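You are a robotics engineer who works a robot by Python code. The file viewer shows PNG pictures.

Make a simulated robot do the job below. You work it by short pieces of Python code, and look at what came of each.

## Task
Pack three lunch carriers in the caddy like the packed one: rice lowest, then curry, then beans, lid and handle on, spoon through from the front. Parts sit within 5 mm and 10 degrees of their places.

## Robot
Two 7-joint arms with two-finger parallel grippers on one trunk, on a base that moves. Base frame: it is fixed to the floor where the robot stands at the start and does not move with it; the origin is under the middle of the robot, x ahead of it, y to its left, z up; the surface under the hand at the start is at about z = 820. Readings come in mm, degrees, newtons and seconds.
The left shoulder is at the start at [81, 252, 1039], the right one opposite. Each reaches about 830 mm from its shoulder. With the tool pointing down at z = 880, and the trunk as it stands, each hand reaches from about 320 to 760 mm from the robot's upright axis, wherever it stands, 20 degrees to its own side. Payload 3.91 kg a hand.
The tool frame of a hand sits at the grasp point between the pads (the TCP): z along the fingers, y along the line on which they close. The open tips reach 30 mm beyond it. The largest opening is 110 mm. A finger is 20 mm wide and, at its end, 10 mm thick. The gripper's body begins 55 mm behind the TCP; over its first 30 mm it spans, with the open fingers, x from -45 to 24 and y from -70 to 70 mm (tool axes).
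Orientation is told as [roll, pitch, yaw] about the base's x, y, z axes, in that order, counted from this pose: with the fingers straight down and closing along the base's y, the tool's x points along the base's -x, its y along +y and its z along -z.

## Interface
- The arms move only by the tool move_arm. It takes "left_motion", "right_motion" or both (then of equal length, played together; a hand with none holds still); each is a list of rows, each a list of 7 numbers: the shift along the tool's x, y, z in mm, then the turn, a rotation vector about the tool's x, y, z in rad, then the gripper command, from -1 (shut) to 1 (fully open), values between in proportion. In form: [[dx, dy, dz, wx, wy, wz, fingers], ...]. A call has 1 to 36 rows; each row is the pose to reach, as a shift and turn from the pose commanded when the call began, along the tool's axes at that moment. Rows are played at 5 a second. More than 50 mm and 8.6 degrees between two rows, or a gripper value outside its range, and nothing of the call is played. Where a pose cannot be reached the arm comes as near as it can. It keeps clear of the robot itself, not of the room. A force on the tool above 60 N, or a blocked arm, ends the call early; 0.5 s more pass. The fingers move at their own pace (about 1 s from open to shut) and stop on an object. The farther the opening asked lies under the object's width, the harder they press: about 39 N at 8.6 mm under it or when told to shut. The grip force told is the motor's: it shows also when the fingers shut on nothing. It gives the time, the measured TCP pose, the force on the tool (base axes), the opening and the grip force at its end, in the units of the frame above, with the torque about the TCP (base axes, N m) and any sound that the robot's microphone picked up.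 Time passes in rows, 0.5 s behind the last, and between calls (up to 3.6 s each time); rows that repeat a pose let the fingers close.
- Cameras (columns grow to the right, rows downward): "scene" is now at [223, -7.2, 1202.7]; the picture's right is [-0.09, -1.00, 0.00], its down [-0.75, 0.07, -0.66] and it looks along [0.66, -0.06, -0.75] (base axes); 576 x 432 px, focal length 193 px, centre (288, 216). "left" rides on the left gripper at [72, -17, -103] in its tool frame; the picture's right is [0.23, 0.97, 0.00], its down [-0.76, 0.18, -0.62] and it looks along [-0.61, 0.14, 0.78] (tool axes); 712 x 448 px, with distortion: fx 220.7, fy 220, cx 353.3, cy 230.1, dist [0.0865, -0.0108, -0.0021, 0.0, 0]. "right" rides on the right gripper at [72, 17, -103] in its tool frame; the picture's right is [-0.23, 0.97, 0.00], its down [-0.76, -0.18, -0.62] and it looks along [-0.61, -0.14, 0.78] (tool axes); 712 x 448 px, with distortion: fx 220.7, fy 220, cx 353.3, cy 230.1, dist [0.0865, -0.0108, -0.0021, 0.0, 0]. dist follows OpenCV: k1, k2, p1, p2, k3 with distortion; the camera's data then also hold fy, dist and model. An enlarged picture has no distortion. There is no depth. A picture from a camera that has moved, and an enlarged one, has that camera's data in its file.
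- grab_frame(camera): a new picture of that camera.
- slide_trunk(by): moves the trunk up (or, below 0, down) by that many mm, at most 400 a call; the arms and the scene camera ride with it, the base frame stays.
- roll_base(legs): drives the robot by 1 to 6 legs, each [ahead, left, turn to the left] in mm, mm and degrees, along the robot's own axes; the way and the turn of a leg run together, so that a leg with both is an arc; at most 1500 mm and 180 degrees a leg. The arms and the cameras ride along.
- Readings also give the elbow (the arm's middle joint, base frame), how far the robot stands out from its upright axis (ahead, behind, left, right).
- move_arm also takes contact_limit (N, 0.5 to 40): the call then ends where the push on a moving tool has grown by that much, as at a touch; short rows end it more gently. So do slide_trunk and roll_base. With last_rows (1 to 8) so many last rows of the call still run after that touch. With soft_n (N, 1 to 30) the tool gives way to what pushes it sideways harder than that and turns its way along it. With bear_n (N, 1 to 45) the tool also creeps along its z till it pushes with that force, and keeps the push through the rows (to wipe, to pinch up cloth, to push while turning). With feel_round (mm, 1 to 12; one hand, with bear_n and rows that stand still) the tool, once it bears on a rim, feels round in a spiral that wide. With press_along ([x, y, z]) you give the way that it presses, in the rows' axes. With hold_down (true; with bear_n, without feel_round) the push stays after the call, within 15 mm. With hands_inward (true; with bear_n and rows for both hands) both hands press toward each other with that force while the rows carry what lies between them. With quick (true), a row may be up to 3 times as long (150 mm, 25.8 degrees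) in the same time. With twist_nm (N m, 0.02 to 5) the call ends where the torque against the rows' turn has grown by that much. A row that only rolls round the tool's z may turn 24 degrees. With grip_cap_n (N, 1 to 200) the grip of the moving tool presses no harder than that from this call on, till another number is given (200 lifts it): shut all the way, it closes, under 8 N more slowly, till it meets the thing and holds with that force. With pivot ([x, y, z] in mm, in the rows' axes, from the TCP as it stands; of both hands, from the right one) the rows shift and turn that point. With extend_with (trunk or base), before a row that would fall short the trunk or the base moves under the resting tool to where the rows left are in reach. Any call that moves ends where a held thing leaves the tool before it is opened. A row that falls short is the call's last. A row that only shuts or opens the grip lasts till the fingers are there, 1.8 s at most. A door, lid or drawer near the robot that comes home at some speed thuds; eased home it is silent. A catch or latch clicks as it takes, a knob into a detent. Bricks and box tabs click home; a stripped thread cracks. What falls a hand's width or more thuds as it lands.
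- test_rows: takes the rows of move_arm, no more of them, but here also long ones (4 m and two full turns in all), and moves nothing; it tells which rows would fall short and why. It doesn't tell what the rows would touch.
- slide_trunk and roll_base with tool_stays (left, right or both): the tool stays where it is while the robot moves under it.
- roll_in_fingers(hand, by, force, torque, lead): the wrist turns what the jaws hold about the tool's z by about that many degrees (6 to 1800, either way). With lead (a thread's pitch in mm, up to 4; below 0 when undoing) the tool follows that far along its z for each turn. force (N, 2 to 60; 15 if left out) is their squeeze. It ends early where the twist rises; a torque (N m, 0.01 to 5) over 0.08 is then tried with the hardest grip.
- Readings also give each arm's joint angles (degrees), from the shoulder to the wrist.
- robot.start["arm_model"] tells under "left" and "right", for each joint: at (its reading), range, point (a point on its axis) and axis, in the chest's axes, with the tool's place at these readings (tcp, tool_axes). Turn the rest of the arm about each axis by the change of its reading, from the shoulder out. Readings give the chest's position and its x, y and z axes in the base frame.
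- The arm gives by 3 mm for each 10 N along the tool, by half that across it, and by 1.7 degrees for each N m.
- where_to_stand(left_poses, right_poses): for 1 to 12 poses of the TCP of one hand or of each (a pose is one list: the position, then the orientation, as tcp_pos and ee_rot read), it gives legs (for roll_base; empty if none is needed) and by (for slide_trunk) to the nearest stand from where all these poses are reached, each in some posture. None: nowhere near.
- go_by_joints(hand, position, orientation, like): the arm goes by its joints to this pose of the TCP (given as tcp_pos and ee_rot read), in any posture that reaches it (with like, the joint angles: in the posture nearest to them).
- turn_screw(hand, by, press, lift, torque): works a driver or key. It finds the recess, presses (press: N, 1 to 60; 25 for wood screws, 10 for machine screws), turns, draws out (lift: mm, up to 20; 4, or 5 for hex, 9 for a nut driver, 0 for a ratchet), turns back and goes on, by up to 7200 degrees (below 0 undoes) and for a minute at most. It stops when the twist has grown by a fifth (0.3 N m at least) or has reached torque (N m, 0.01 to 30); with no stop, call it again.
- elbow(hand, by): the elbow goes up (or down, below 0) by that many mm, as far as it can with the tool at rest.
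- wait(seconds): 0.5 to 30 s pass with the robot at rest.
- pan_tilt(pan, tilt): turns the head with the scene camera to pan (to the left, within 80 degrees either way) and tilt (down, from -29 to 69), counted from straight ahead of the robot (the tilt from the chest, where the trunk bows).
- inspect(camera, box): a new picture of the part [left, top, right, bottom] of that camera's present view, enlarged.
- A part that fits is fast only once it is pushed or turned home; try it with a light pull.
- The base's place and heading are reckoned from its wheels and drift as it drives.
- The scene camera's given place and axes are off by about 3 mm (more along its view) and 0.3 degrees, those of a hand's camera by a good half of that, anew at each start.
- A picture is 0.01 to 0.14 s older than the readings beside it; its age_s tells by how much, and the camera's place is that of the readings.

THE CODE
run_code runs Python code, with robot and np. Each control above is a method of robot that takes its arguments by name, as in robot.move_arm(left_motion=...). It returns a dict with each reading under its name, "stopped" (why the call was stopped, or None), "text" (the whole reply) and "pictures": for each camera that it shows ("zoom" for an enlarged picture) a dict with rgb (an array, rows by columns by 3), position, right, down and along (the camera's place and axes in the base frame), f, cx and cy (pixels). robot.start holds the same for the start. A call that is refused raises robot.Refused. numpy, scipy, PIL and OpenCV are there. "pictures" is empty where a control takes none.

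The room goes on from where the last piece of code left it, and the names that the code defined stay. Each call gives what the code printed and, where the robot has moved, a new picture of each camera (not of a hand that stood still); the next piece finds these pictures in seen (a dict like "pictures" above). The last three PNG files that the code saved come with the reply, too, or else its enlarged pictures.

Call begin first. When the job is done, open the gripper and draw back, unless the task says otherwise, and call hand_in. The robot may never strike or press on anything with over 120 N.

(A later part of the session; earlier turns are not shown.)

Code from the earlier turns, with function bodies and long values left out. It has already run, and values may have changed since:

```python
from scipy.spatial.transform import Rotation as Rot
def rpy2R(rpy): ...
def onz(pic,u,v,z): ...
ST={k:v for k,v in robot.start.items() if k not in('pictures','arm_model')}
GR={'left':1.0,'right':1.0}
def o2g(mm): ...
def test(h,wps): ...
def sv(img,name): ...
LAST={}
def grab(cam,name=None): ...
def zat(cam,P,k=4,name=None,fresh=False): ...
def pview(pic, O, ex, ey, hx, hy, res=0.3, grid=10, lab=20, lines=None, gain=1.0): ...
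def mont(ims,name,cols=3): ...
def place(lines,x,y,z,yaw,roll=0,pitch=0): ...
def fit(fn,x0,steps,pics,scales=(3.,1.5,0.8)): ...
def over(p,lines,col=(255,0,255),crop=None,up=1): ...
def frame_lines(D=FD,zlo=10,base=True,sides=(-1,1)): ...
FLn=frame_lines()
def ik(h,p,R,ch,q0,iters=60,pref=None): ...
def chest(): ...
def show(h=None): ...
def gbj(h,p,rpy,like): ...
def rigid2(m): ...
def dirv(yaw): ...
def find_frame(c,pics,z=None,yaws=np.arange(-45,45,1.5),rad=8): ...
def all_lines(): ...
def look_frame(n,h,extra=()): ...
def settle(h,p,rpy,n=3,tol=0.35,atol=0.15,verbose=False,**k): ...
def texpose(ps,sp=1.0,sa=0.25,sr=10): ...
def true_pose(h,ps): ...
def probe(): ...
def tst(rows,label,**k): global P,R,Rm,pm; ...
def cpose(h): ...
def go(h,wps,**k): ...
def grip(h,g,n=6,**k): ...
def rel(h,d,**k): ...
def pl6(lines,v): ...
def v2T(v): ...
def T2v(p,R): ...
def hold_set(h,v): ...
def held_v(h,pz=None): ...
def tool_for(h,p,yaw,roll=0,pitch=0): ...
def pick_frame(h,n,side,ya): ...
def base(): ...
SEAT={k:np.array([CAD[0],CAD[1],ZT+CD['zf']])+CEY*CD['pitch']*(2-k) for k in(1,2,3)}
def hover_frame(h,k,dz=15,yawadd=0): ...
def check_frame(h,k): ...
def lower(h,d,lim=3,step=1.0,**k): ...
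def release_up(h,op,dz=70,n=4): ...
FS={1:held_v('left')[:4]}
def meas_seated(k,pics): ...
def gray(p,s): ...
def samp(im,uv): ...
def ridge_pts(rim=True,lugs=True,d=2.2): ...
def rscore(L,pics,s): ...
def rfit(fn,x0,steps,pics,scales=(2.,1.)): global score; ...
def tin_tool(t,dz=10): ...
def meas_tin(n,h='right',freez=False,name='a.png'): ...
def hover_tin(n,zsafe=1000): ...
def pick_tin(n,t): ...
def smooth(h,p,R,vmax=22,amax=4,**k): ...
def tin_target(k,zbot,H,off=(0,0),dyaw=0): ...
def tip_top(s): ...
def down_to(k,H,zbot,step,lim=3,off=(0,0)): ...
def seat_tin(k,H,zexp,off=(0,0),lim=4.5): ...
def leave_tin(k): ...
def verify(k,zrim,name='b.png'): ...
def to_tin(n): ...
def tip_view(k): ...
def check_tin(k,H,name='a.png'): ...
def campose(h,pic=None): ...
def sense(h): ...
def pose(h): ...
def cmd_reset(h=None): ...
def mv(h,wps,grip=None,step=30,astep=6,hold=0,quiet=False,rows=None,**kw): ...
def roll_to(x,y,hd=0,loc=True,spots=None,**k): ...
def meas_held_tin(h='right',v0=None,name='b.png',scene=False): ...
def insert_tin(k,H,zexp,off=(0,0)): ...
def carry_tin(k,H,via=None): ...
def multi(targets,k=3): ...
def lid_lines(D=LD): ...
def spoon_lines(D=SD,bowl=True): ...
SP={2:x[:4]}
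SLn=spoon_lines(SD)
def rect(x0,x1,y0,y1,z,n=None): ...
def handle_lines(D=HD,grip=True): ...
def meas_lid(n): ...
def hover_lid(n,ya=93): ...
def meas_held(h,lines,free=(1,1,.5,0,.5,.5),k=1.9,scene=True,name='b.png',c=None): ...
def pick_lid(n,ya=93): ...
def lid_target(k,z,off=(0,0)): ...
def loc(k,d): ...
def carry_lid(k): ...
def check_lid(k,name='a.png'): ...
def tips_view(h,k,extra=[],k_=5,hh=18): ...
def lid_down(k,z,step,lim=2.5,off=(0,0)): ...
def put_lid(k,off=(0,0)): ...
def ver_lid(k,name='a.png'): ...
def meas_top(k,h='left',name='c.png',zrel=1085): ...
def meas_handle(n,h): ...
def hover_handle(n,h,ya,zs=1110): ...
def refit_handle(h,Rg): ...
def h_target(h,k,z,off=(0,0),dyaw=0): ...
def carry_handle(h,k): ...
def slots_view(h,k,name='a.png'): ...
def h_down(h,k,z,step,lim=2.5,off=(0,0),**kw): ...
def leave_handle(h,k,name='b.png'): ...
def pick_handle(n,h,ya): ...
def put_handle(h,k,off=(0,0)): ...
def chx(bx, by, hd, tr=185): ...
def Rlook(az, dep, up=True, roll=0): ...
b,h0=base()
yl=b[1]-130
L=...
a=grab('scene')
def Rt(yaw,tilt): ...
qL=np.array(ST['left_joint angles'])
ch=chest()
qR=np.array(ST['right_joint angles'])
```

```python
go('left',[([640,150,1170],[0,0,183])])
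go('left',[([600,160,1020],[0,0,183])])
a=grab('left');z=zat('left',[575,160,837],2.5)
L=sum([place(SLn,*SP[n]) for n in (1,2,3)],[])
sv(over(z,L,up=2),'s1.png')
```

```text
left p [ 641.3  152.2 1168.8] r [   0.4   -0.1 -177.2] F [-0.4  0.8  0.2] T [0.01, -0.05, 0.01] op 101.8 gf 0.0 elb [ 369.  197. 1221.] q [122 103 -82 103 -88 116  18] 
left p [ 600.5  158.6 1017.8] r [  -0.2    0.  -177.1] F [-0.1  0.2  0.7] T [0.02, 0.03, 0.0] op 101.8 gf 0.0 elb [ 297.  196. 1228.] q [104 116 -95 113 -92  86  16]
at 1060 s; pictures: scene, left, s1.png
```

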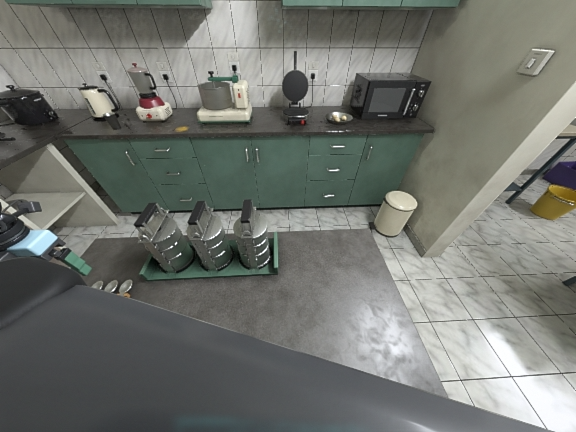

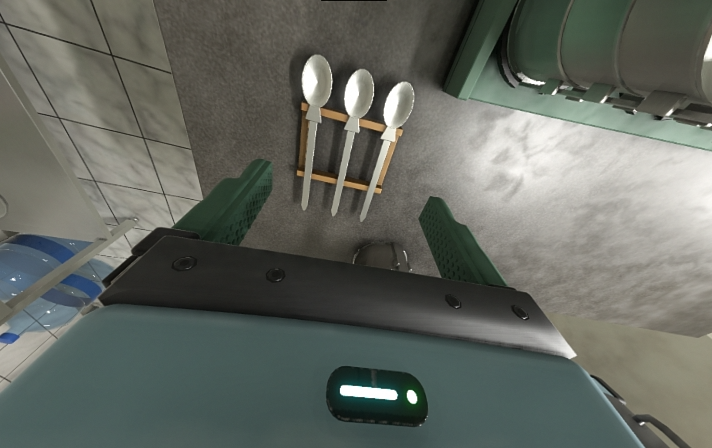

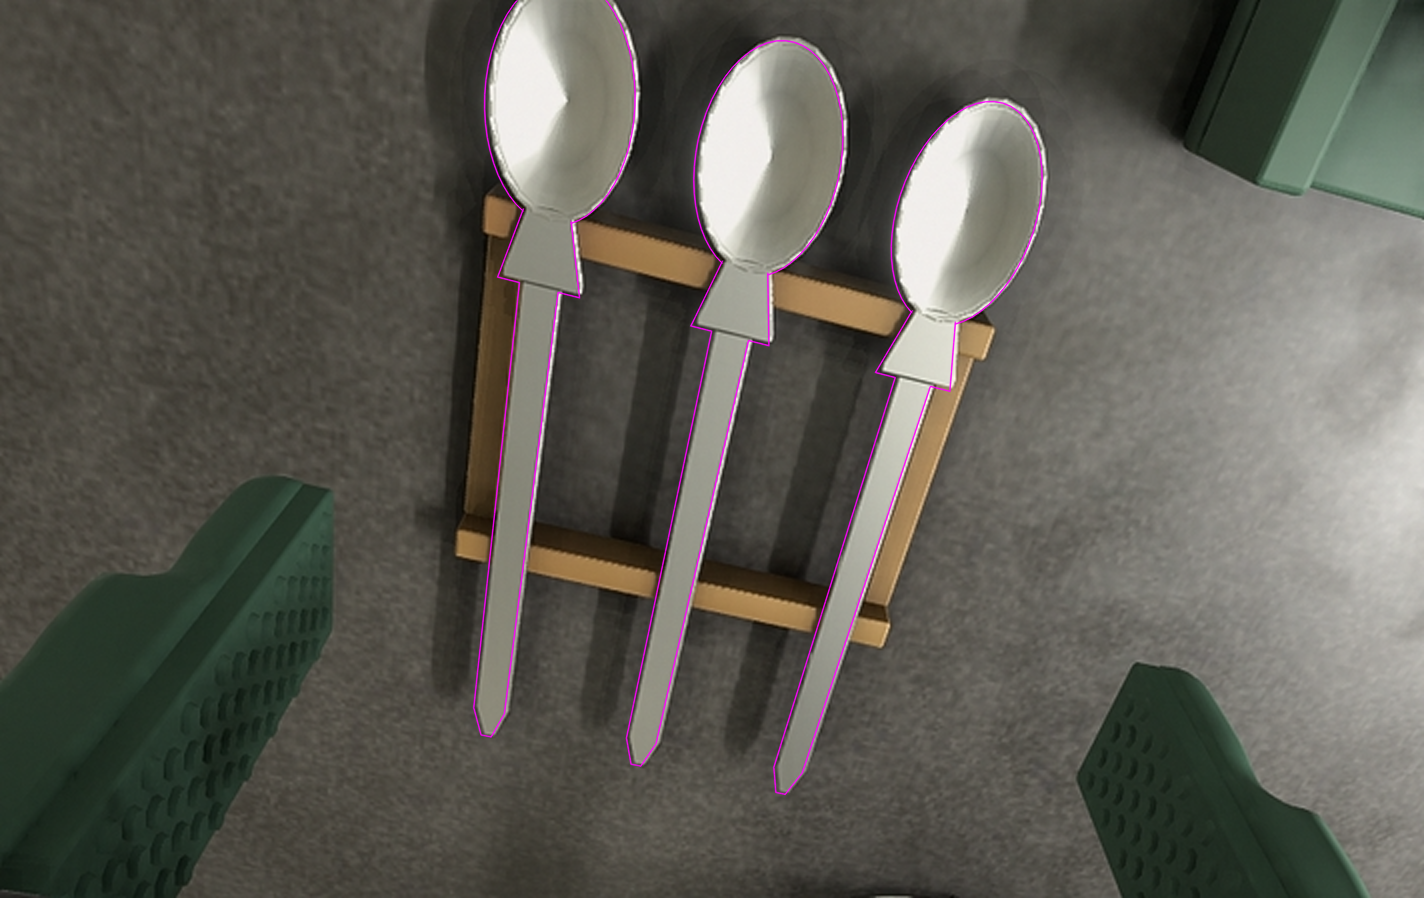

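```python
def sp_pose(n,up=0,side=0,tilt=15,deep=8):
    x,y,z,yaw=SP[n];R=Rt(yaw-180,tilt);u=np.r_[dirv(yaw)[:2],0];w=np.array([u[1],-u[0],0])   # w: to the left (+y)
    C=np.array([x,y,z+0.4])-36*u
    return C-(30-deep)*R[:,2]+w*side+[0,0,up],R
p,R=sp_pose(1,70,-1.5);print(p,R.round(2))
GR['left']=o2g(38)
smooth('left',p,R)
p,R=sp_pose(1,22,-1.5);smooth('left',p,R)
def look_sp(n,others=()):
    grab('left');sense('left');x,y,z,yaw=SP[n]
    zz=zat('left',np.array([x,y,z])-20*np.r_[dirv(yaw)[:2],0],3)
    v,sc=fit(lambda v:pl6(SLn,v),np.r_[SP[n],0,0],[1,1,0,0,0,0],[zz],(3,1.5,.8))
    print('spoon',n,'d',v[:4]-SP[n],'%.2f'%sc)
    pc,Rc=zz['position'],None
    p,R=pose('left');op=ST['left_opening']/2
    tips=[np.array([p+R@[sx*10,s*(op+t),30] for sx,t in ((-1,0),(1,0),(1,10),(-1,10),(-1,0))]) for s in (-1,1)]
    dn=[T-[0,0,T[:4,2].mean()-z] for T in tips]
    sv(over(zz,pl6(SLn,v)+tips+dn,up=2),'s1.png');return v
v=look_sp(1)
```

```text
[631.27 116.03 928.78] [[ 0.96  0.04  0.26]
 [ 0.04 -1.    0.01]
 [ 0.26 -0.   -0.97]]
left p [631.2 116.4 930. ] r [  -0.    15.1 -177.3] F [-0.2 -0.5  0.7] T [-0.01, -0.02, 0.03] op 37.6 gf 0.1 elb [ 307.  198. 1222.] q [ 104  113 -113  119 -110   57   29] 
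left p [632.1 118.  880.8] r [  -0.1   15.1 -177.2] F [0.3 0.5 0.2] T [0.0, -0.05, 0.04] op 37.6 gf 0.1 elb [ 332.  198. 1218.] q [ 102  109 -120  115 -114   48   33] 
spoon 1 d [0.12 0.56 0.   0.  ] 1.02
at 1064 s; pictures: scene, left, s1.png
```

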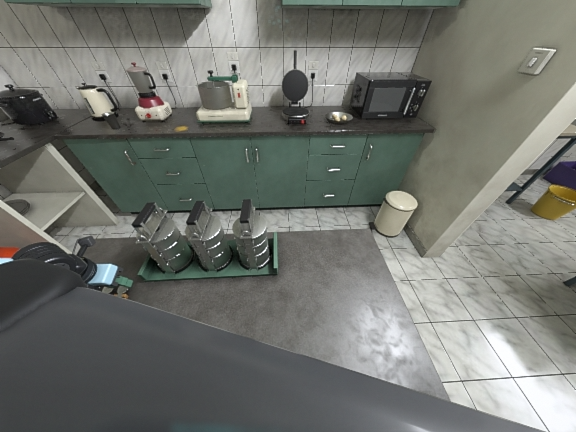

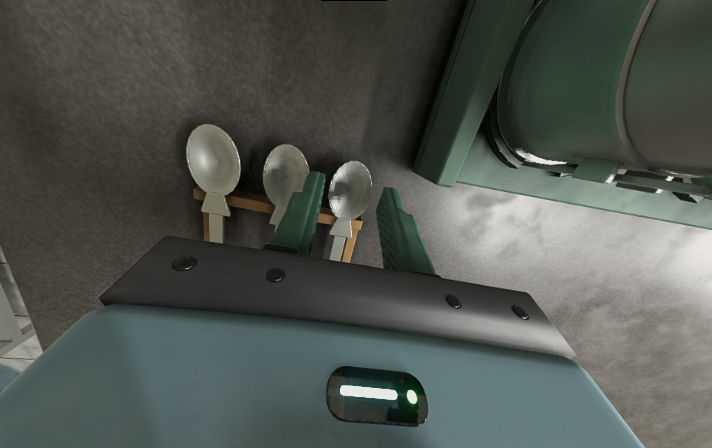

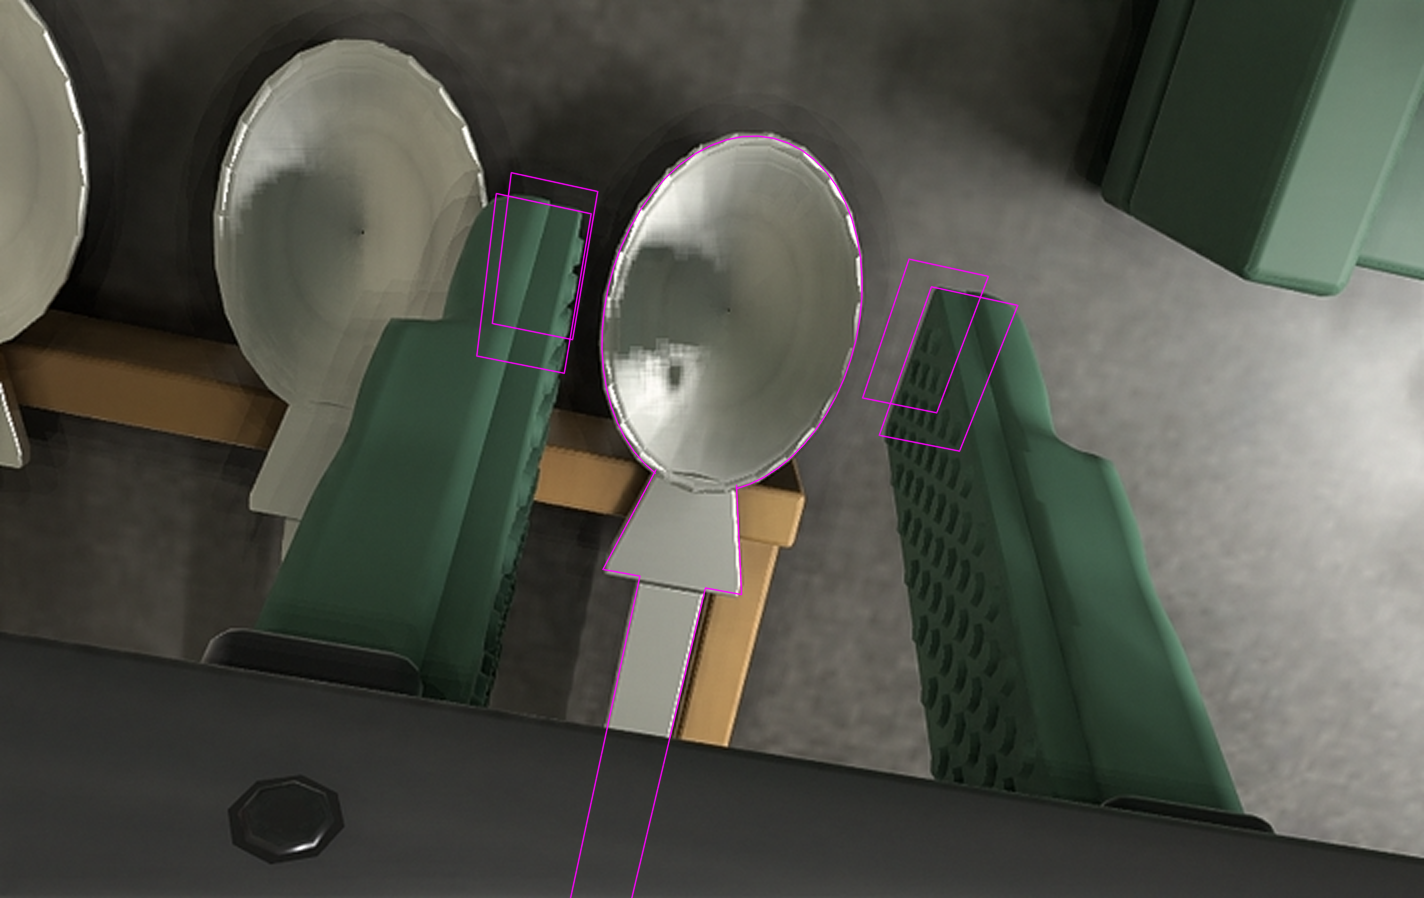

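```python
p,R=sp_pose(1,0,-1.2);p0,_=cpose('left');print(p-p0)
r=lower('left',p-p0,lim=2,step=1.0)
v=look_sp(1)
pp,RR=pose('left');print('spoon bowl centre in tool',RR.T@(pl6([np.array([[-36,0,0.4]])],v)[0][0]-pp))
```

```text
[ -0.17  -0.09 -22.01]
left p [631.8 115.4 858.8] r [  -0.    15.1 -177.3] F [0.9 1.1 0.3] T [-0.02, -0.01, -0.02] op 37.6 gf 0.0 elb [ 342.  200. 1218.] q [ 100  107 -123  113 -116   43   36] 
spoon 1 d [ 0.79 -1.    0.    0.  ] 0.98
spoon bowl centre in tool [ 0.23 -1.11 22.11]
at 1068 s; pictures: scene, left, s1.png
```

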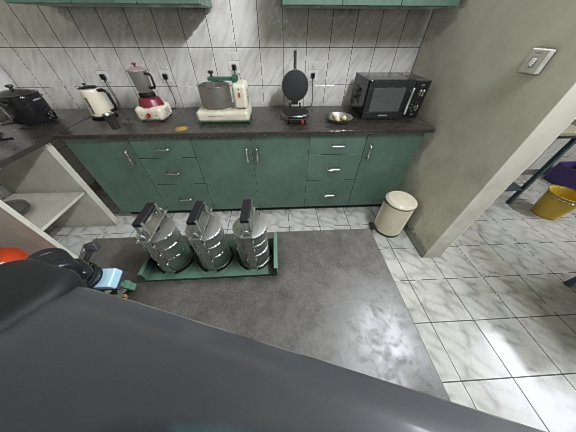

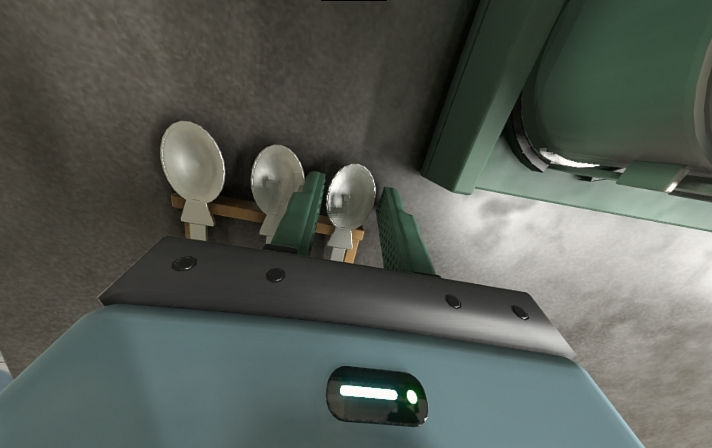

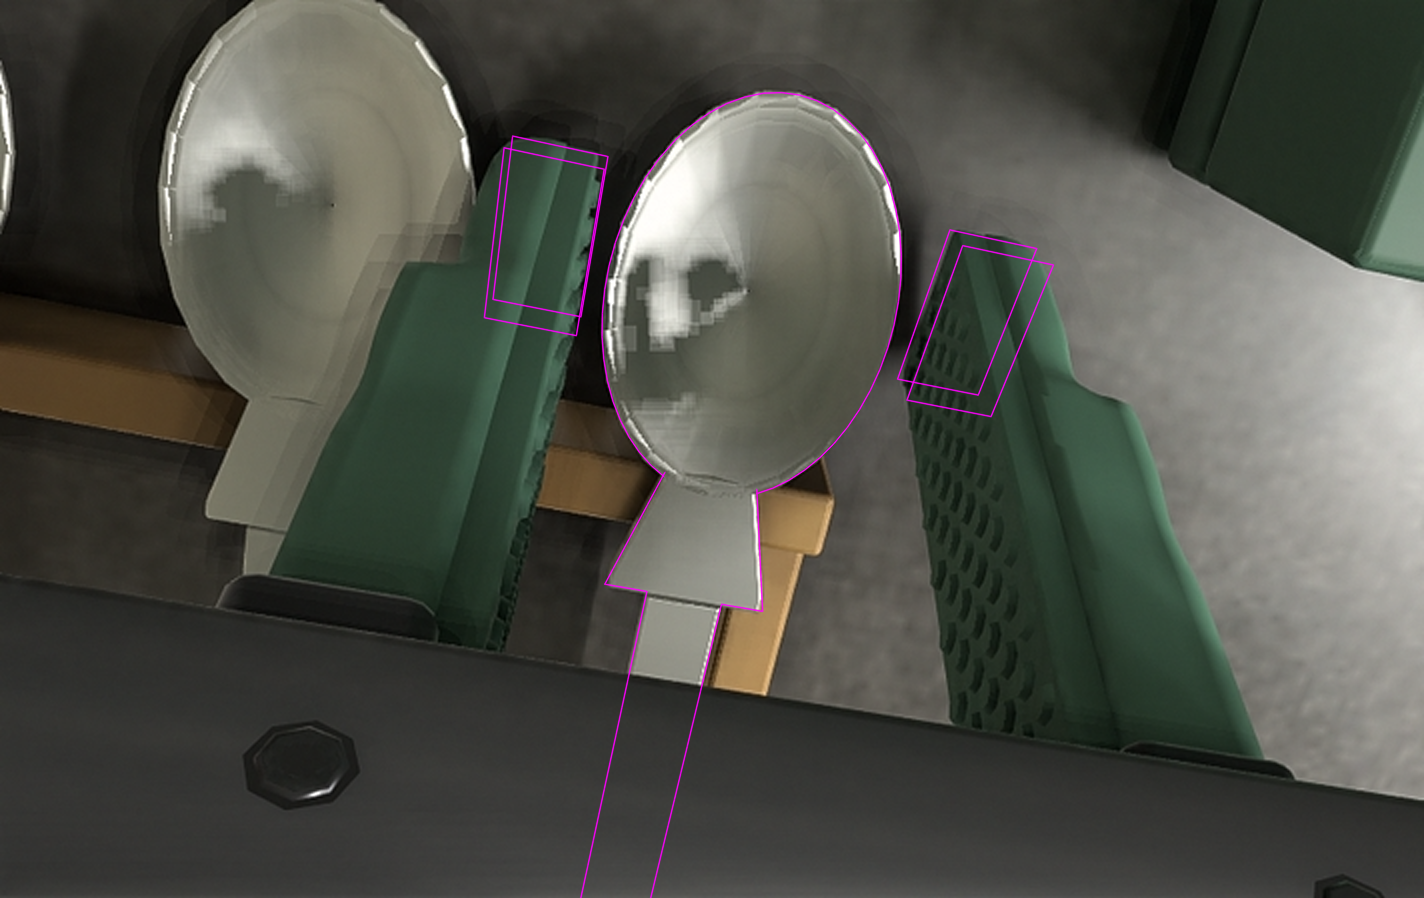

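```python
grip('left',-1,6,grip_cap_n=7)
grip('left',-1,4,grip_cap_n=200)
def fit_sp_cam(v0,free=(1,1,.5,.5,0,0),k=3,name='s1.png'):
    grab('left');sense('left')
    zz=zat('left',pl6([np.array([[-20.,0,0]])],v0)[0][0],k)
    v,sc=fit(lambda v:pl6(SLn,v),v0,free,[zz],(3,1.5,.8))
    print('fit d',v-v0,'%.2f'%sc)
    sv(over(zz,pl6(SLn,v),up=2),name);return v,zz
v1,zA=fit_sp_cam(np.r_[SP[1],0,0],(1,1,0,.7,0,0),name='s0.png');hold_set('left',v1)
lower('left',[0,0,8],lim=4,step=2)
v2,zB=fit_sp_cam(held_v('left'),(1,1,.5,.7,0,.7))
```

```text
left p [631.8 115.4 858.4] r [  -0.    15.1 -177.3] F [ 0.4 -0.5  0.1] T [0.02, 0.01, 0.0] op 30.0 gf 5.7 elb [ 342.  200. 1218.] q [ 100  106 -123  113 -116   43   36] 
left p [631.8 115.4 858.4] r [  -0.    15.1 -177.3] F [ 0.   0.1 -0.1] T [0.03, -0.01, -0.02] op 28.4 gf 34.9 elb [ 342.  200. 1218.] q [ 100  106 -123  113 -116   43   36] 
fit d [ 0.21 -1.44  0.   -0.77  0.    0.  ] 0.87
in hand [-35.15  -0.8   12.59] obj tilt [0. 0.]
left p [632.4 116.4 865.9] r [  -0.1   15.1 -177.3] F [-0.3  0.1 -0.3] T [0.01, -0.04, 0.03] op 28.4 gf 34.8 elb [ 338.  199. 1217.] q [ 102  108 -122  114 -115   46   34] 
fit d [-0.02 -0.    0.03 -0.12  0.   -0.52] 0.81
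at 1073 s; pictures: scene, left, s0.png, s1.png
```

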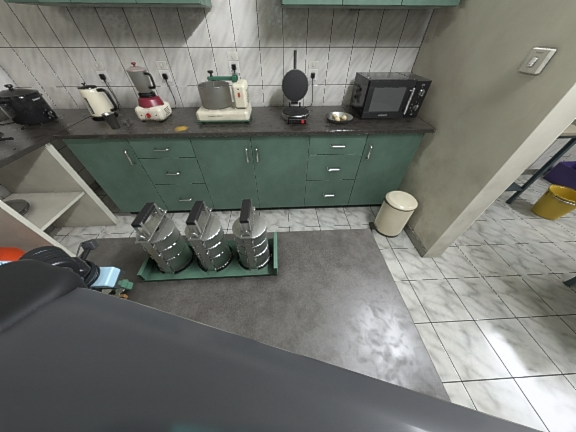

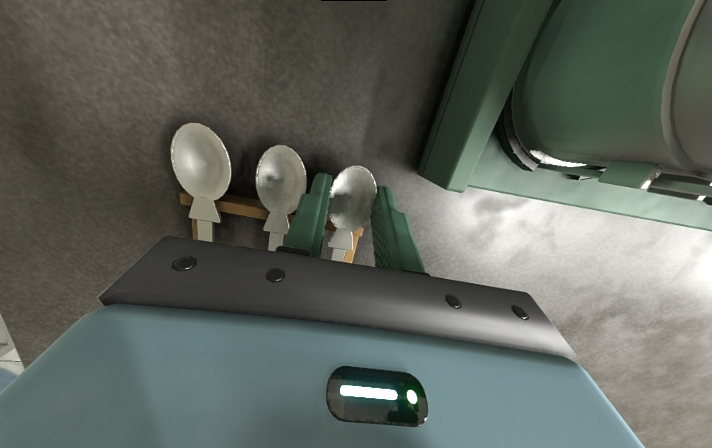

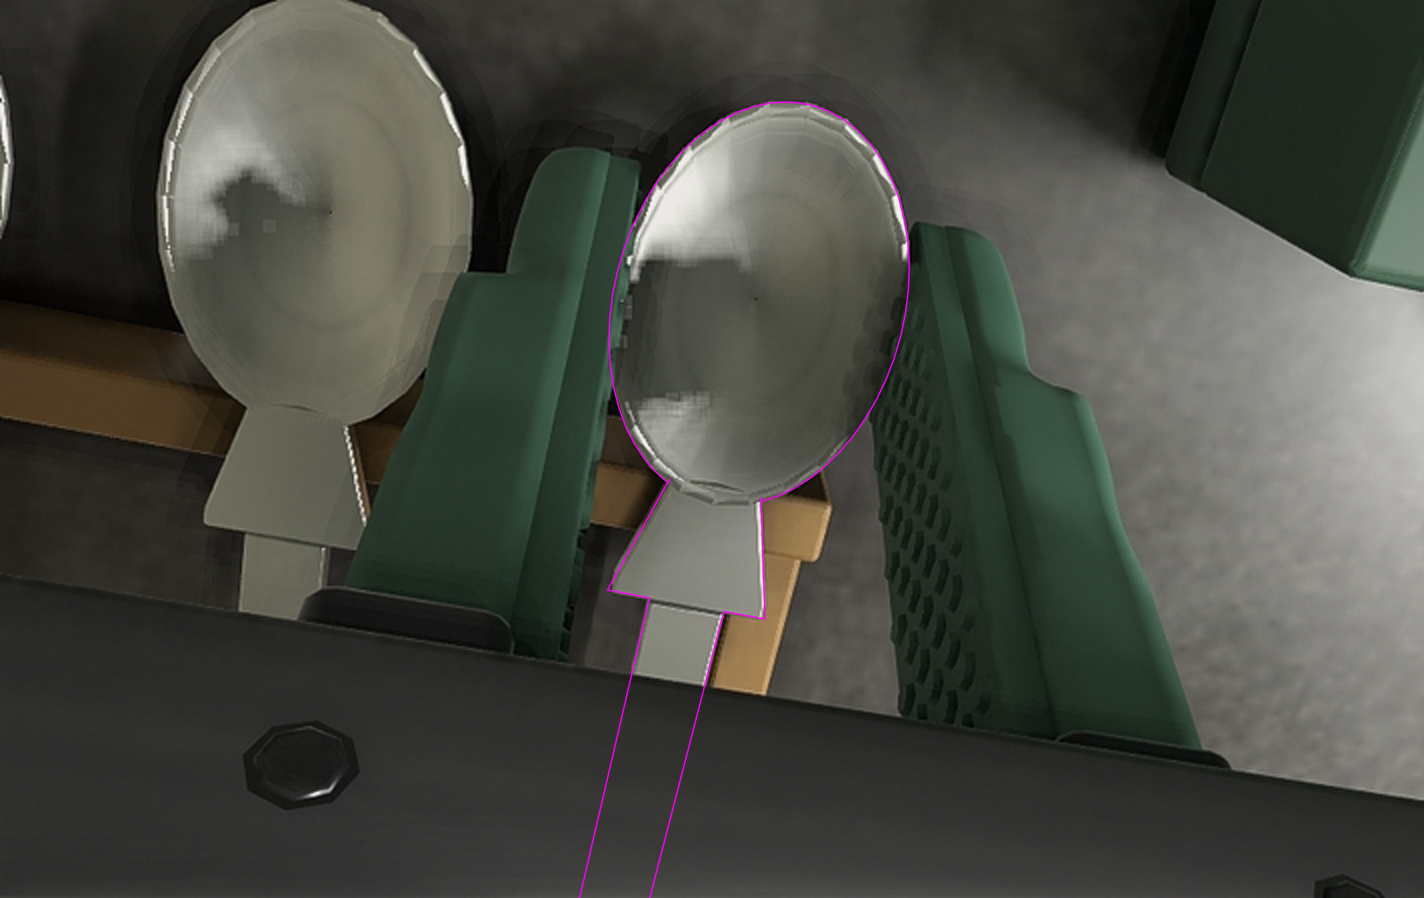

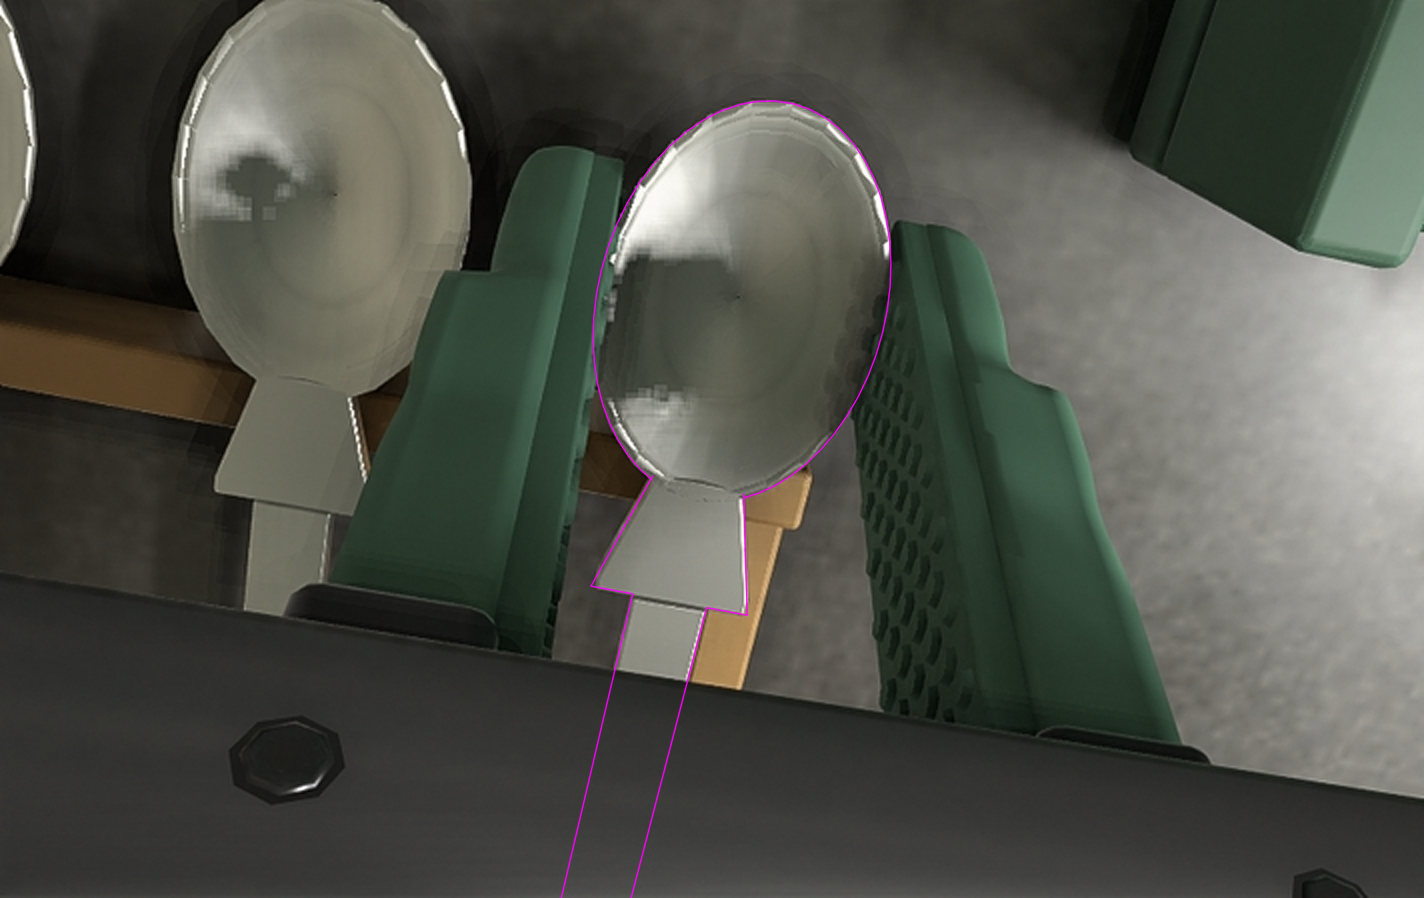

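```python
p,R=cpose('left')
smooth('left',p+[5,5,100],R)
smooth('left',[700,140,1140],R)
def rview(cam,az,dep):
    R=Rlook(az,dep,False);return np.array(cam,float)-R@[72,17,-103],R
pv,Rv=rview([815,-550,1035],55,18);print(pv)
wps=[([650,-760,1130],Rlook(35,60,False)),([820,-600,1090],Rlook(50,30,False)),(pv,Rv)]
t=test('right',wps);print(t)
if 'every row' in t: go('right',wps)
a=grab('right');print(a['position'])
```

```text
left p [634.5 121.5 964.7] r [  -0.    15.2 -177.4] F [-0.3  0.3 -0.1] T [0.01, 0.02, -0.03] op 28.4 gf 34.8 elb [ 296.  196. 1227.] q [ 104  115 -106  120 -105   63   26] 
left p [ 698.7  140.1 1141.7] r [  -0.    15.  -177.3] F [-0.4  0.3 -0.6] T [-0.01, -0.04, -0.03] op 28.4 gf 34.5 elb [ 366.  198. 1228.] q [115 104 -83 106 -93  94  19] 
[ 897.87 -461.28 1071.65]
every row is in reach
right p [ 896.7 -463.  1070.4] r [  0.3 -72.   54.6] F [ 0.3 -1.  -0.1] T [0.0, -0.01, 0.0] op 102.1 gf 0.0 elb [ 501. -704. 1118.] q [ 81   4 -58  50 106 -40 -57] 
[ 814.26 -550.07 1033.38]
at 1082 s; pictures: scene, right, left
```

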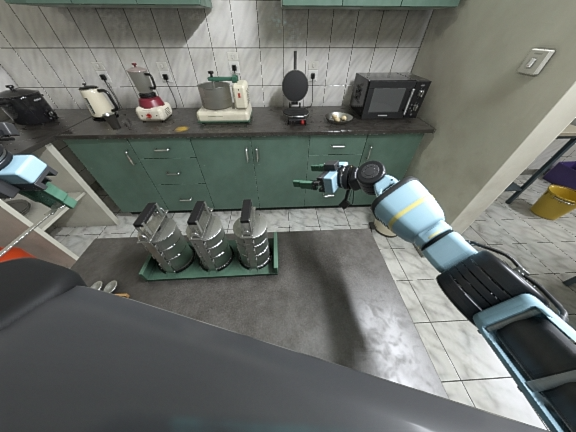

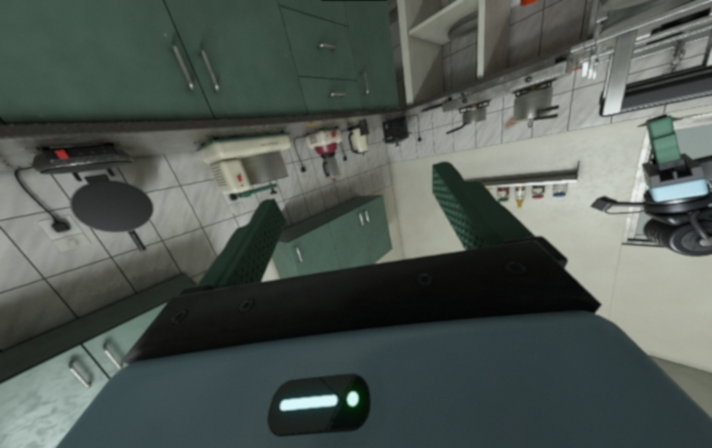

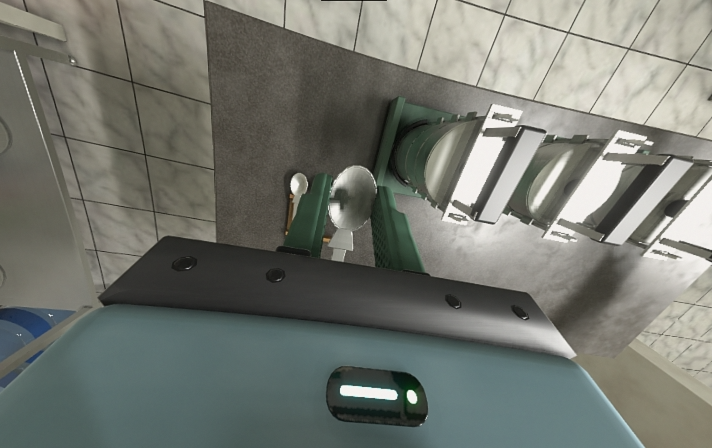

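```python
EZ=180.0
def eye(k,side=1):
    f=FS[k];u=np.r_[dirv(f[3])[:2],0];return np.r_[f[:2],SEAT[k][2]+EZ]+side*55.2*u,u,np.array([-u[1],u[0],0])
def ins_v(k,gap,dz=0,dy=0):
    E,u,w=eye(k);return np.r_[E+u*(126.5+gap)+[0,0,1.5+dz]+w*dy,FS[k][3]+180,0,0]
def ins_pose(k,gap,dz=0,dy=0):
    v=ins_v(k,gap,dz,dy);return tool_for('left',v[:3],v[3])
v2,_=fit_sp_cam(held_v('left'),(1,1,.5,.7,0,.7))
p,R=ins_pose(1,18,100);print(p)
smooth('left',p,R)
p,R=ins_pose(1,18,0);smooth('left',p,R,vmax=12)
LAST.clear();grab('scene');grab('right');sense('left')
v=held_v('left');E,u,w=eye(1)
zs=zat('scene',E+u*40,6);zr=zat('right',E+u*60,6)
FLk=lambda k:place(FLn,FS[k][0],FS[k][1],SEAT[k][2],FS[k][3])
sv(over(zs,pl6(SLn,v)+FLk(1),up=2),'s0.png');sv(over(zr,pl6(SLn,v)+FLk(1),up=2),'s1.png')
```

```text
fit d [-0.6  -0.69 -0.98 -0.73  0.   -3.52] 0.89
[ 970.5     6.48 1135.05]
left p [ 970.3    6.2 1135.9] r [  -0.    14.9 -176.8] F [ 0.6 -0.9  0.2] T [-0.03, 0.01, -0.01] op 28.4 gf 35.1 elb [ 619.   22. 1260.] q [ 109   48  -81   43 -100   87   12] 
left p [ 969.4    6.3 1035. ] r [   0.    14.9 -176.8] F [0.7 0.6 0. ] T [-0.02, -0.04, -0.01] op 28.4 gf 34.9 elb [ 614.   36. 1219.] q [100  51 -85  48 -97  76  15]
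at 1090 s; pictures: scene, left, s0.png, s1.png
```

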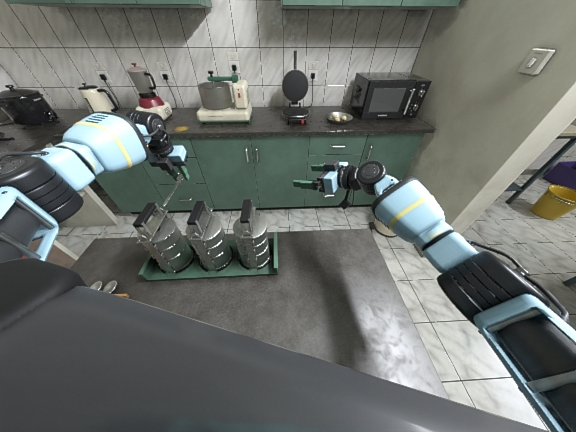

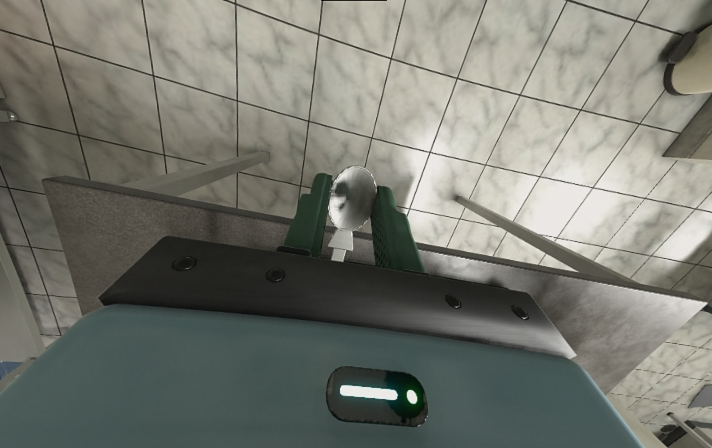

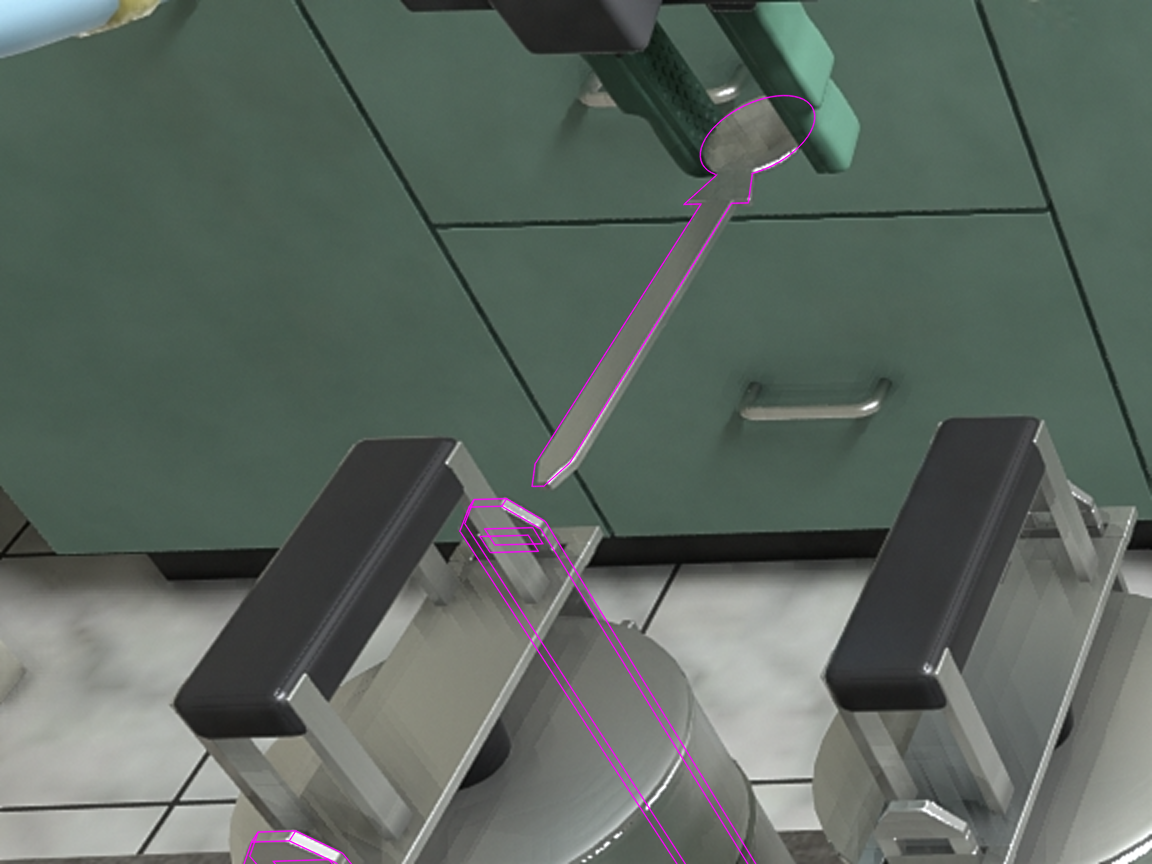

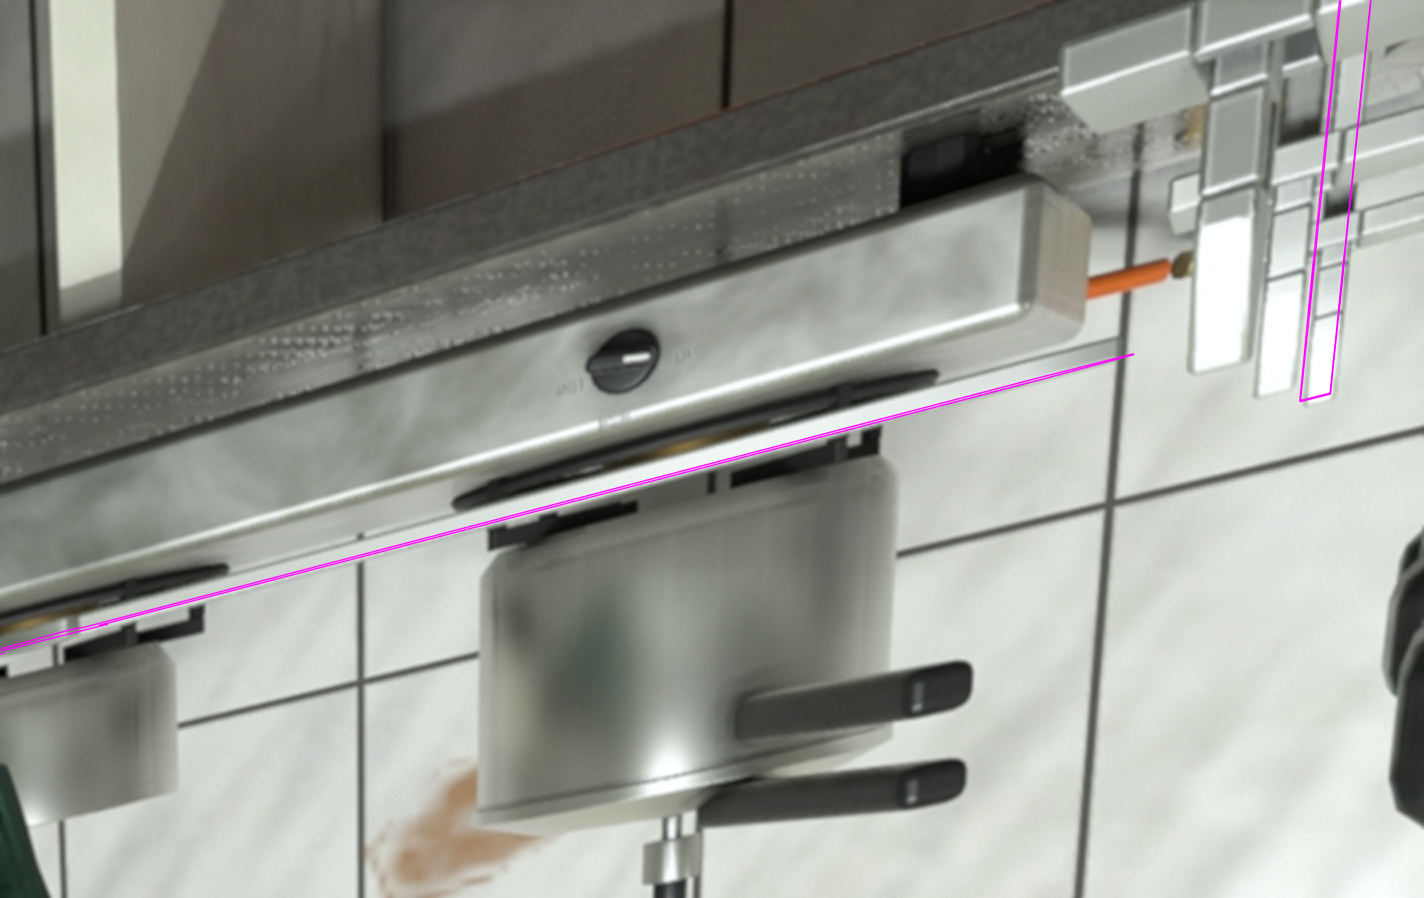

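```python
def side(k,c=60,hx=85,hy=22,res=0.125,name='s1.png',kz=6,lines=None):
    E,u,w=eye(k);grab('right');zr=zat('right',E+u*c,kz)
    im=pview(zr,E+u*c,u,np.array([0,0,1.]),hx,hy,res=res,grid=10,lab=10,lines=lines)
    return zr,im
zr,im1=side(1,c=25,hx=50,hy=20,res=0.07)
zr2,im2=side(1,c=115,hx=50,hy=20,res=0.07)
mont([im1,im2],'s1.png',1)
```

```text
at 1090 s; pictures: s1.png
```

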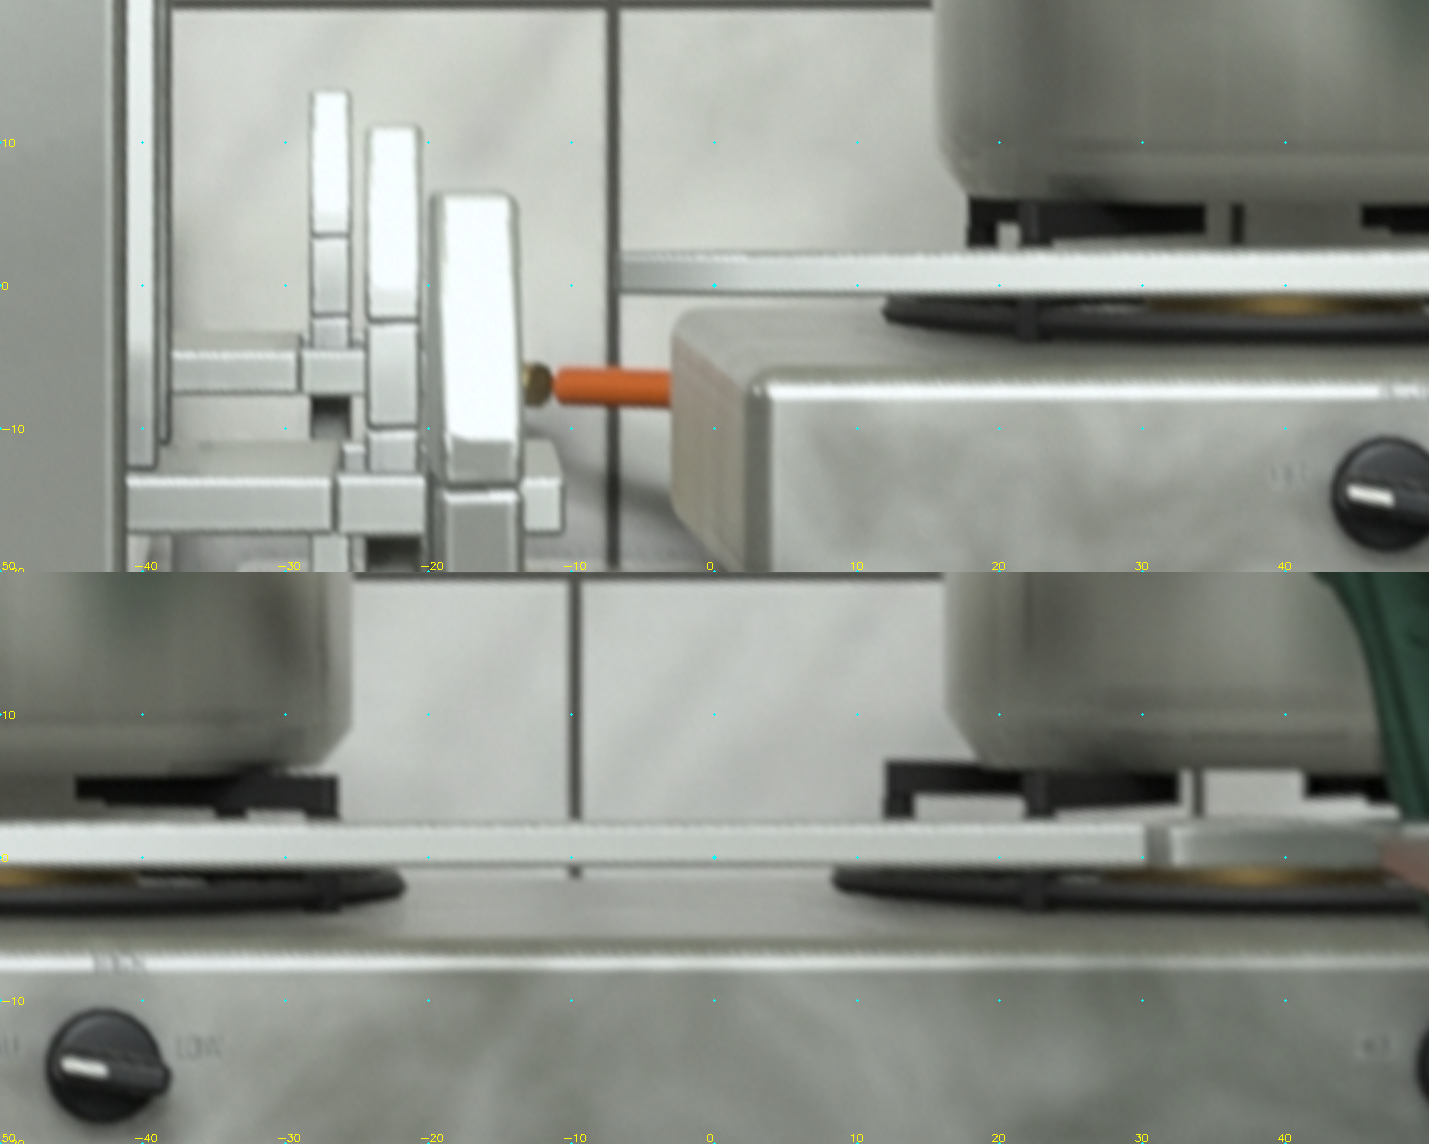

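```python
def spoon_lines(vis=(0,200)):
    # edges seen from the right and above: both top edges, and the lower edge on the near side
    L=[np.array(l) for l in SLn[:9]]
    L+=[np.array(l)-[0,0,2.95] for l in (SLn[4],SLn[5],SLn[7],SLn[8])]
    out=[]
    for l in L:
        m=(l[:,0]>=vis[0]-16)&(l[:,0]<=vis[1])
        if m.sum()>1: out.append(l[m])
    return out
def lat(k,v0,vis=(0,200),name='s0.png',c=None):
    E,u,w=eye(k);grab('scene')
    zf=zat('scene',E-u*50+[0,0,5],6);zs=zat('scene',(v0[:3]+E)/2 if c is None else c,6)
    TL=frame_lines(zlo=176,base=False)
    vf,sf=fit(lambda v:pl6(TL,v),np.r_[FS[k][:2],SEAT[k][2],FS[k][3],0,0],[0,1,0,.7,0,0],[zf],(2,1.2,.8))
    SL=spoon_lines(vis)
    vs,ss=fit(lambda v:pl6(SL,v),v0,[0,1,0,.5,0,0],[zs],(2,1.2,.8))
    uf=np.r_[dirv(vf[3])[:2],0];wf=np.array([-uf[1],uf[0],0])
    tip=pl6([np.array([[126.5,0,0],[0,0,0.]])],vs)[0]
    print('frame d',vf[1]-FS[k][1],vf[3]-FS[k][3],'%.2f'%sf,'| spoon d',vs[1]-v0[1],vs[3]-v0[3],'%.2f'%ss,'| lateral tip %.2f shoulder %.2f  yaw %.2f'%((tip[0]-vf[:3])@wf,(tip[1]-vf[:3])@wf,vs[3]%360-180-vf[3]))
    mont([over(zf,pl6(TL,vf),up=1),over(zs,pl6(SL,vs)+pl6(TL,vf),up=1)],name,2)
    return vf,vs
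vf,vs=lat(1,ins_v(1,19,0))
```

```text
frame d 0.31247585291663826 -0.0658165573577083 0.97 | spoon d 0.7201787766069181 0.21653887098653968 1.00 | lateral tip 0.01 shoulder 0.64  yaw 0.28
at 1090 s; pictures: s0.png
```

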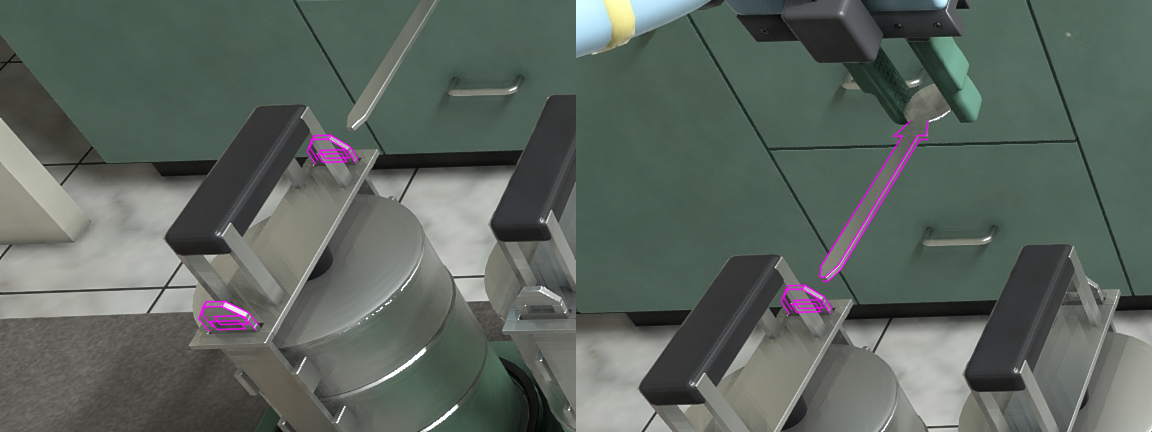

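```python
E,u,w=eye(1)
r=lower('left',-32*u,lim=2,step=1.0)
zr,im1=side(1,c=10,hx=50,hy=16,res=0.07)
zr2,im2=side(1,c=85,hx=50,hy=16,res=0.07)
mont([im1,im2],'s1.png',1)
vf,vs=lat(1,ins_v(1,19-32,0),vis=(0,95))
```

```text
left p [ 939.9    4.1 1034.5] r [   0.1   14.9 -176.8] F [-0.4 -0.1 -0.2] T [0.01, -0.01, 0.0] op 28.4 gf 34.8 elb [ 590.   70. 1220.] q [100  58 -85  62 -98  76  22] 
frame d 0.28250861167907715 -0.04742365439732854 0.98 | spoon d -0.38636104265848825 0.09724953571955552 0.95 | lateral tip -0.85 shoulder -0.53  yaw 0.14
at 1097 s; pictures: scene, left, s1.png, s0.png
```

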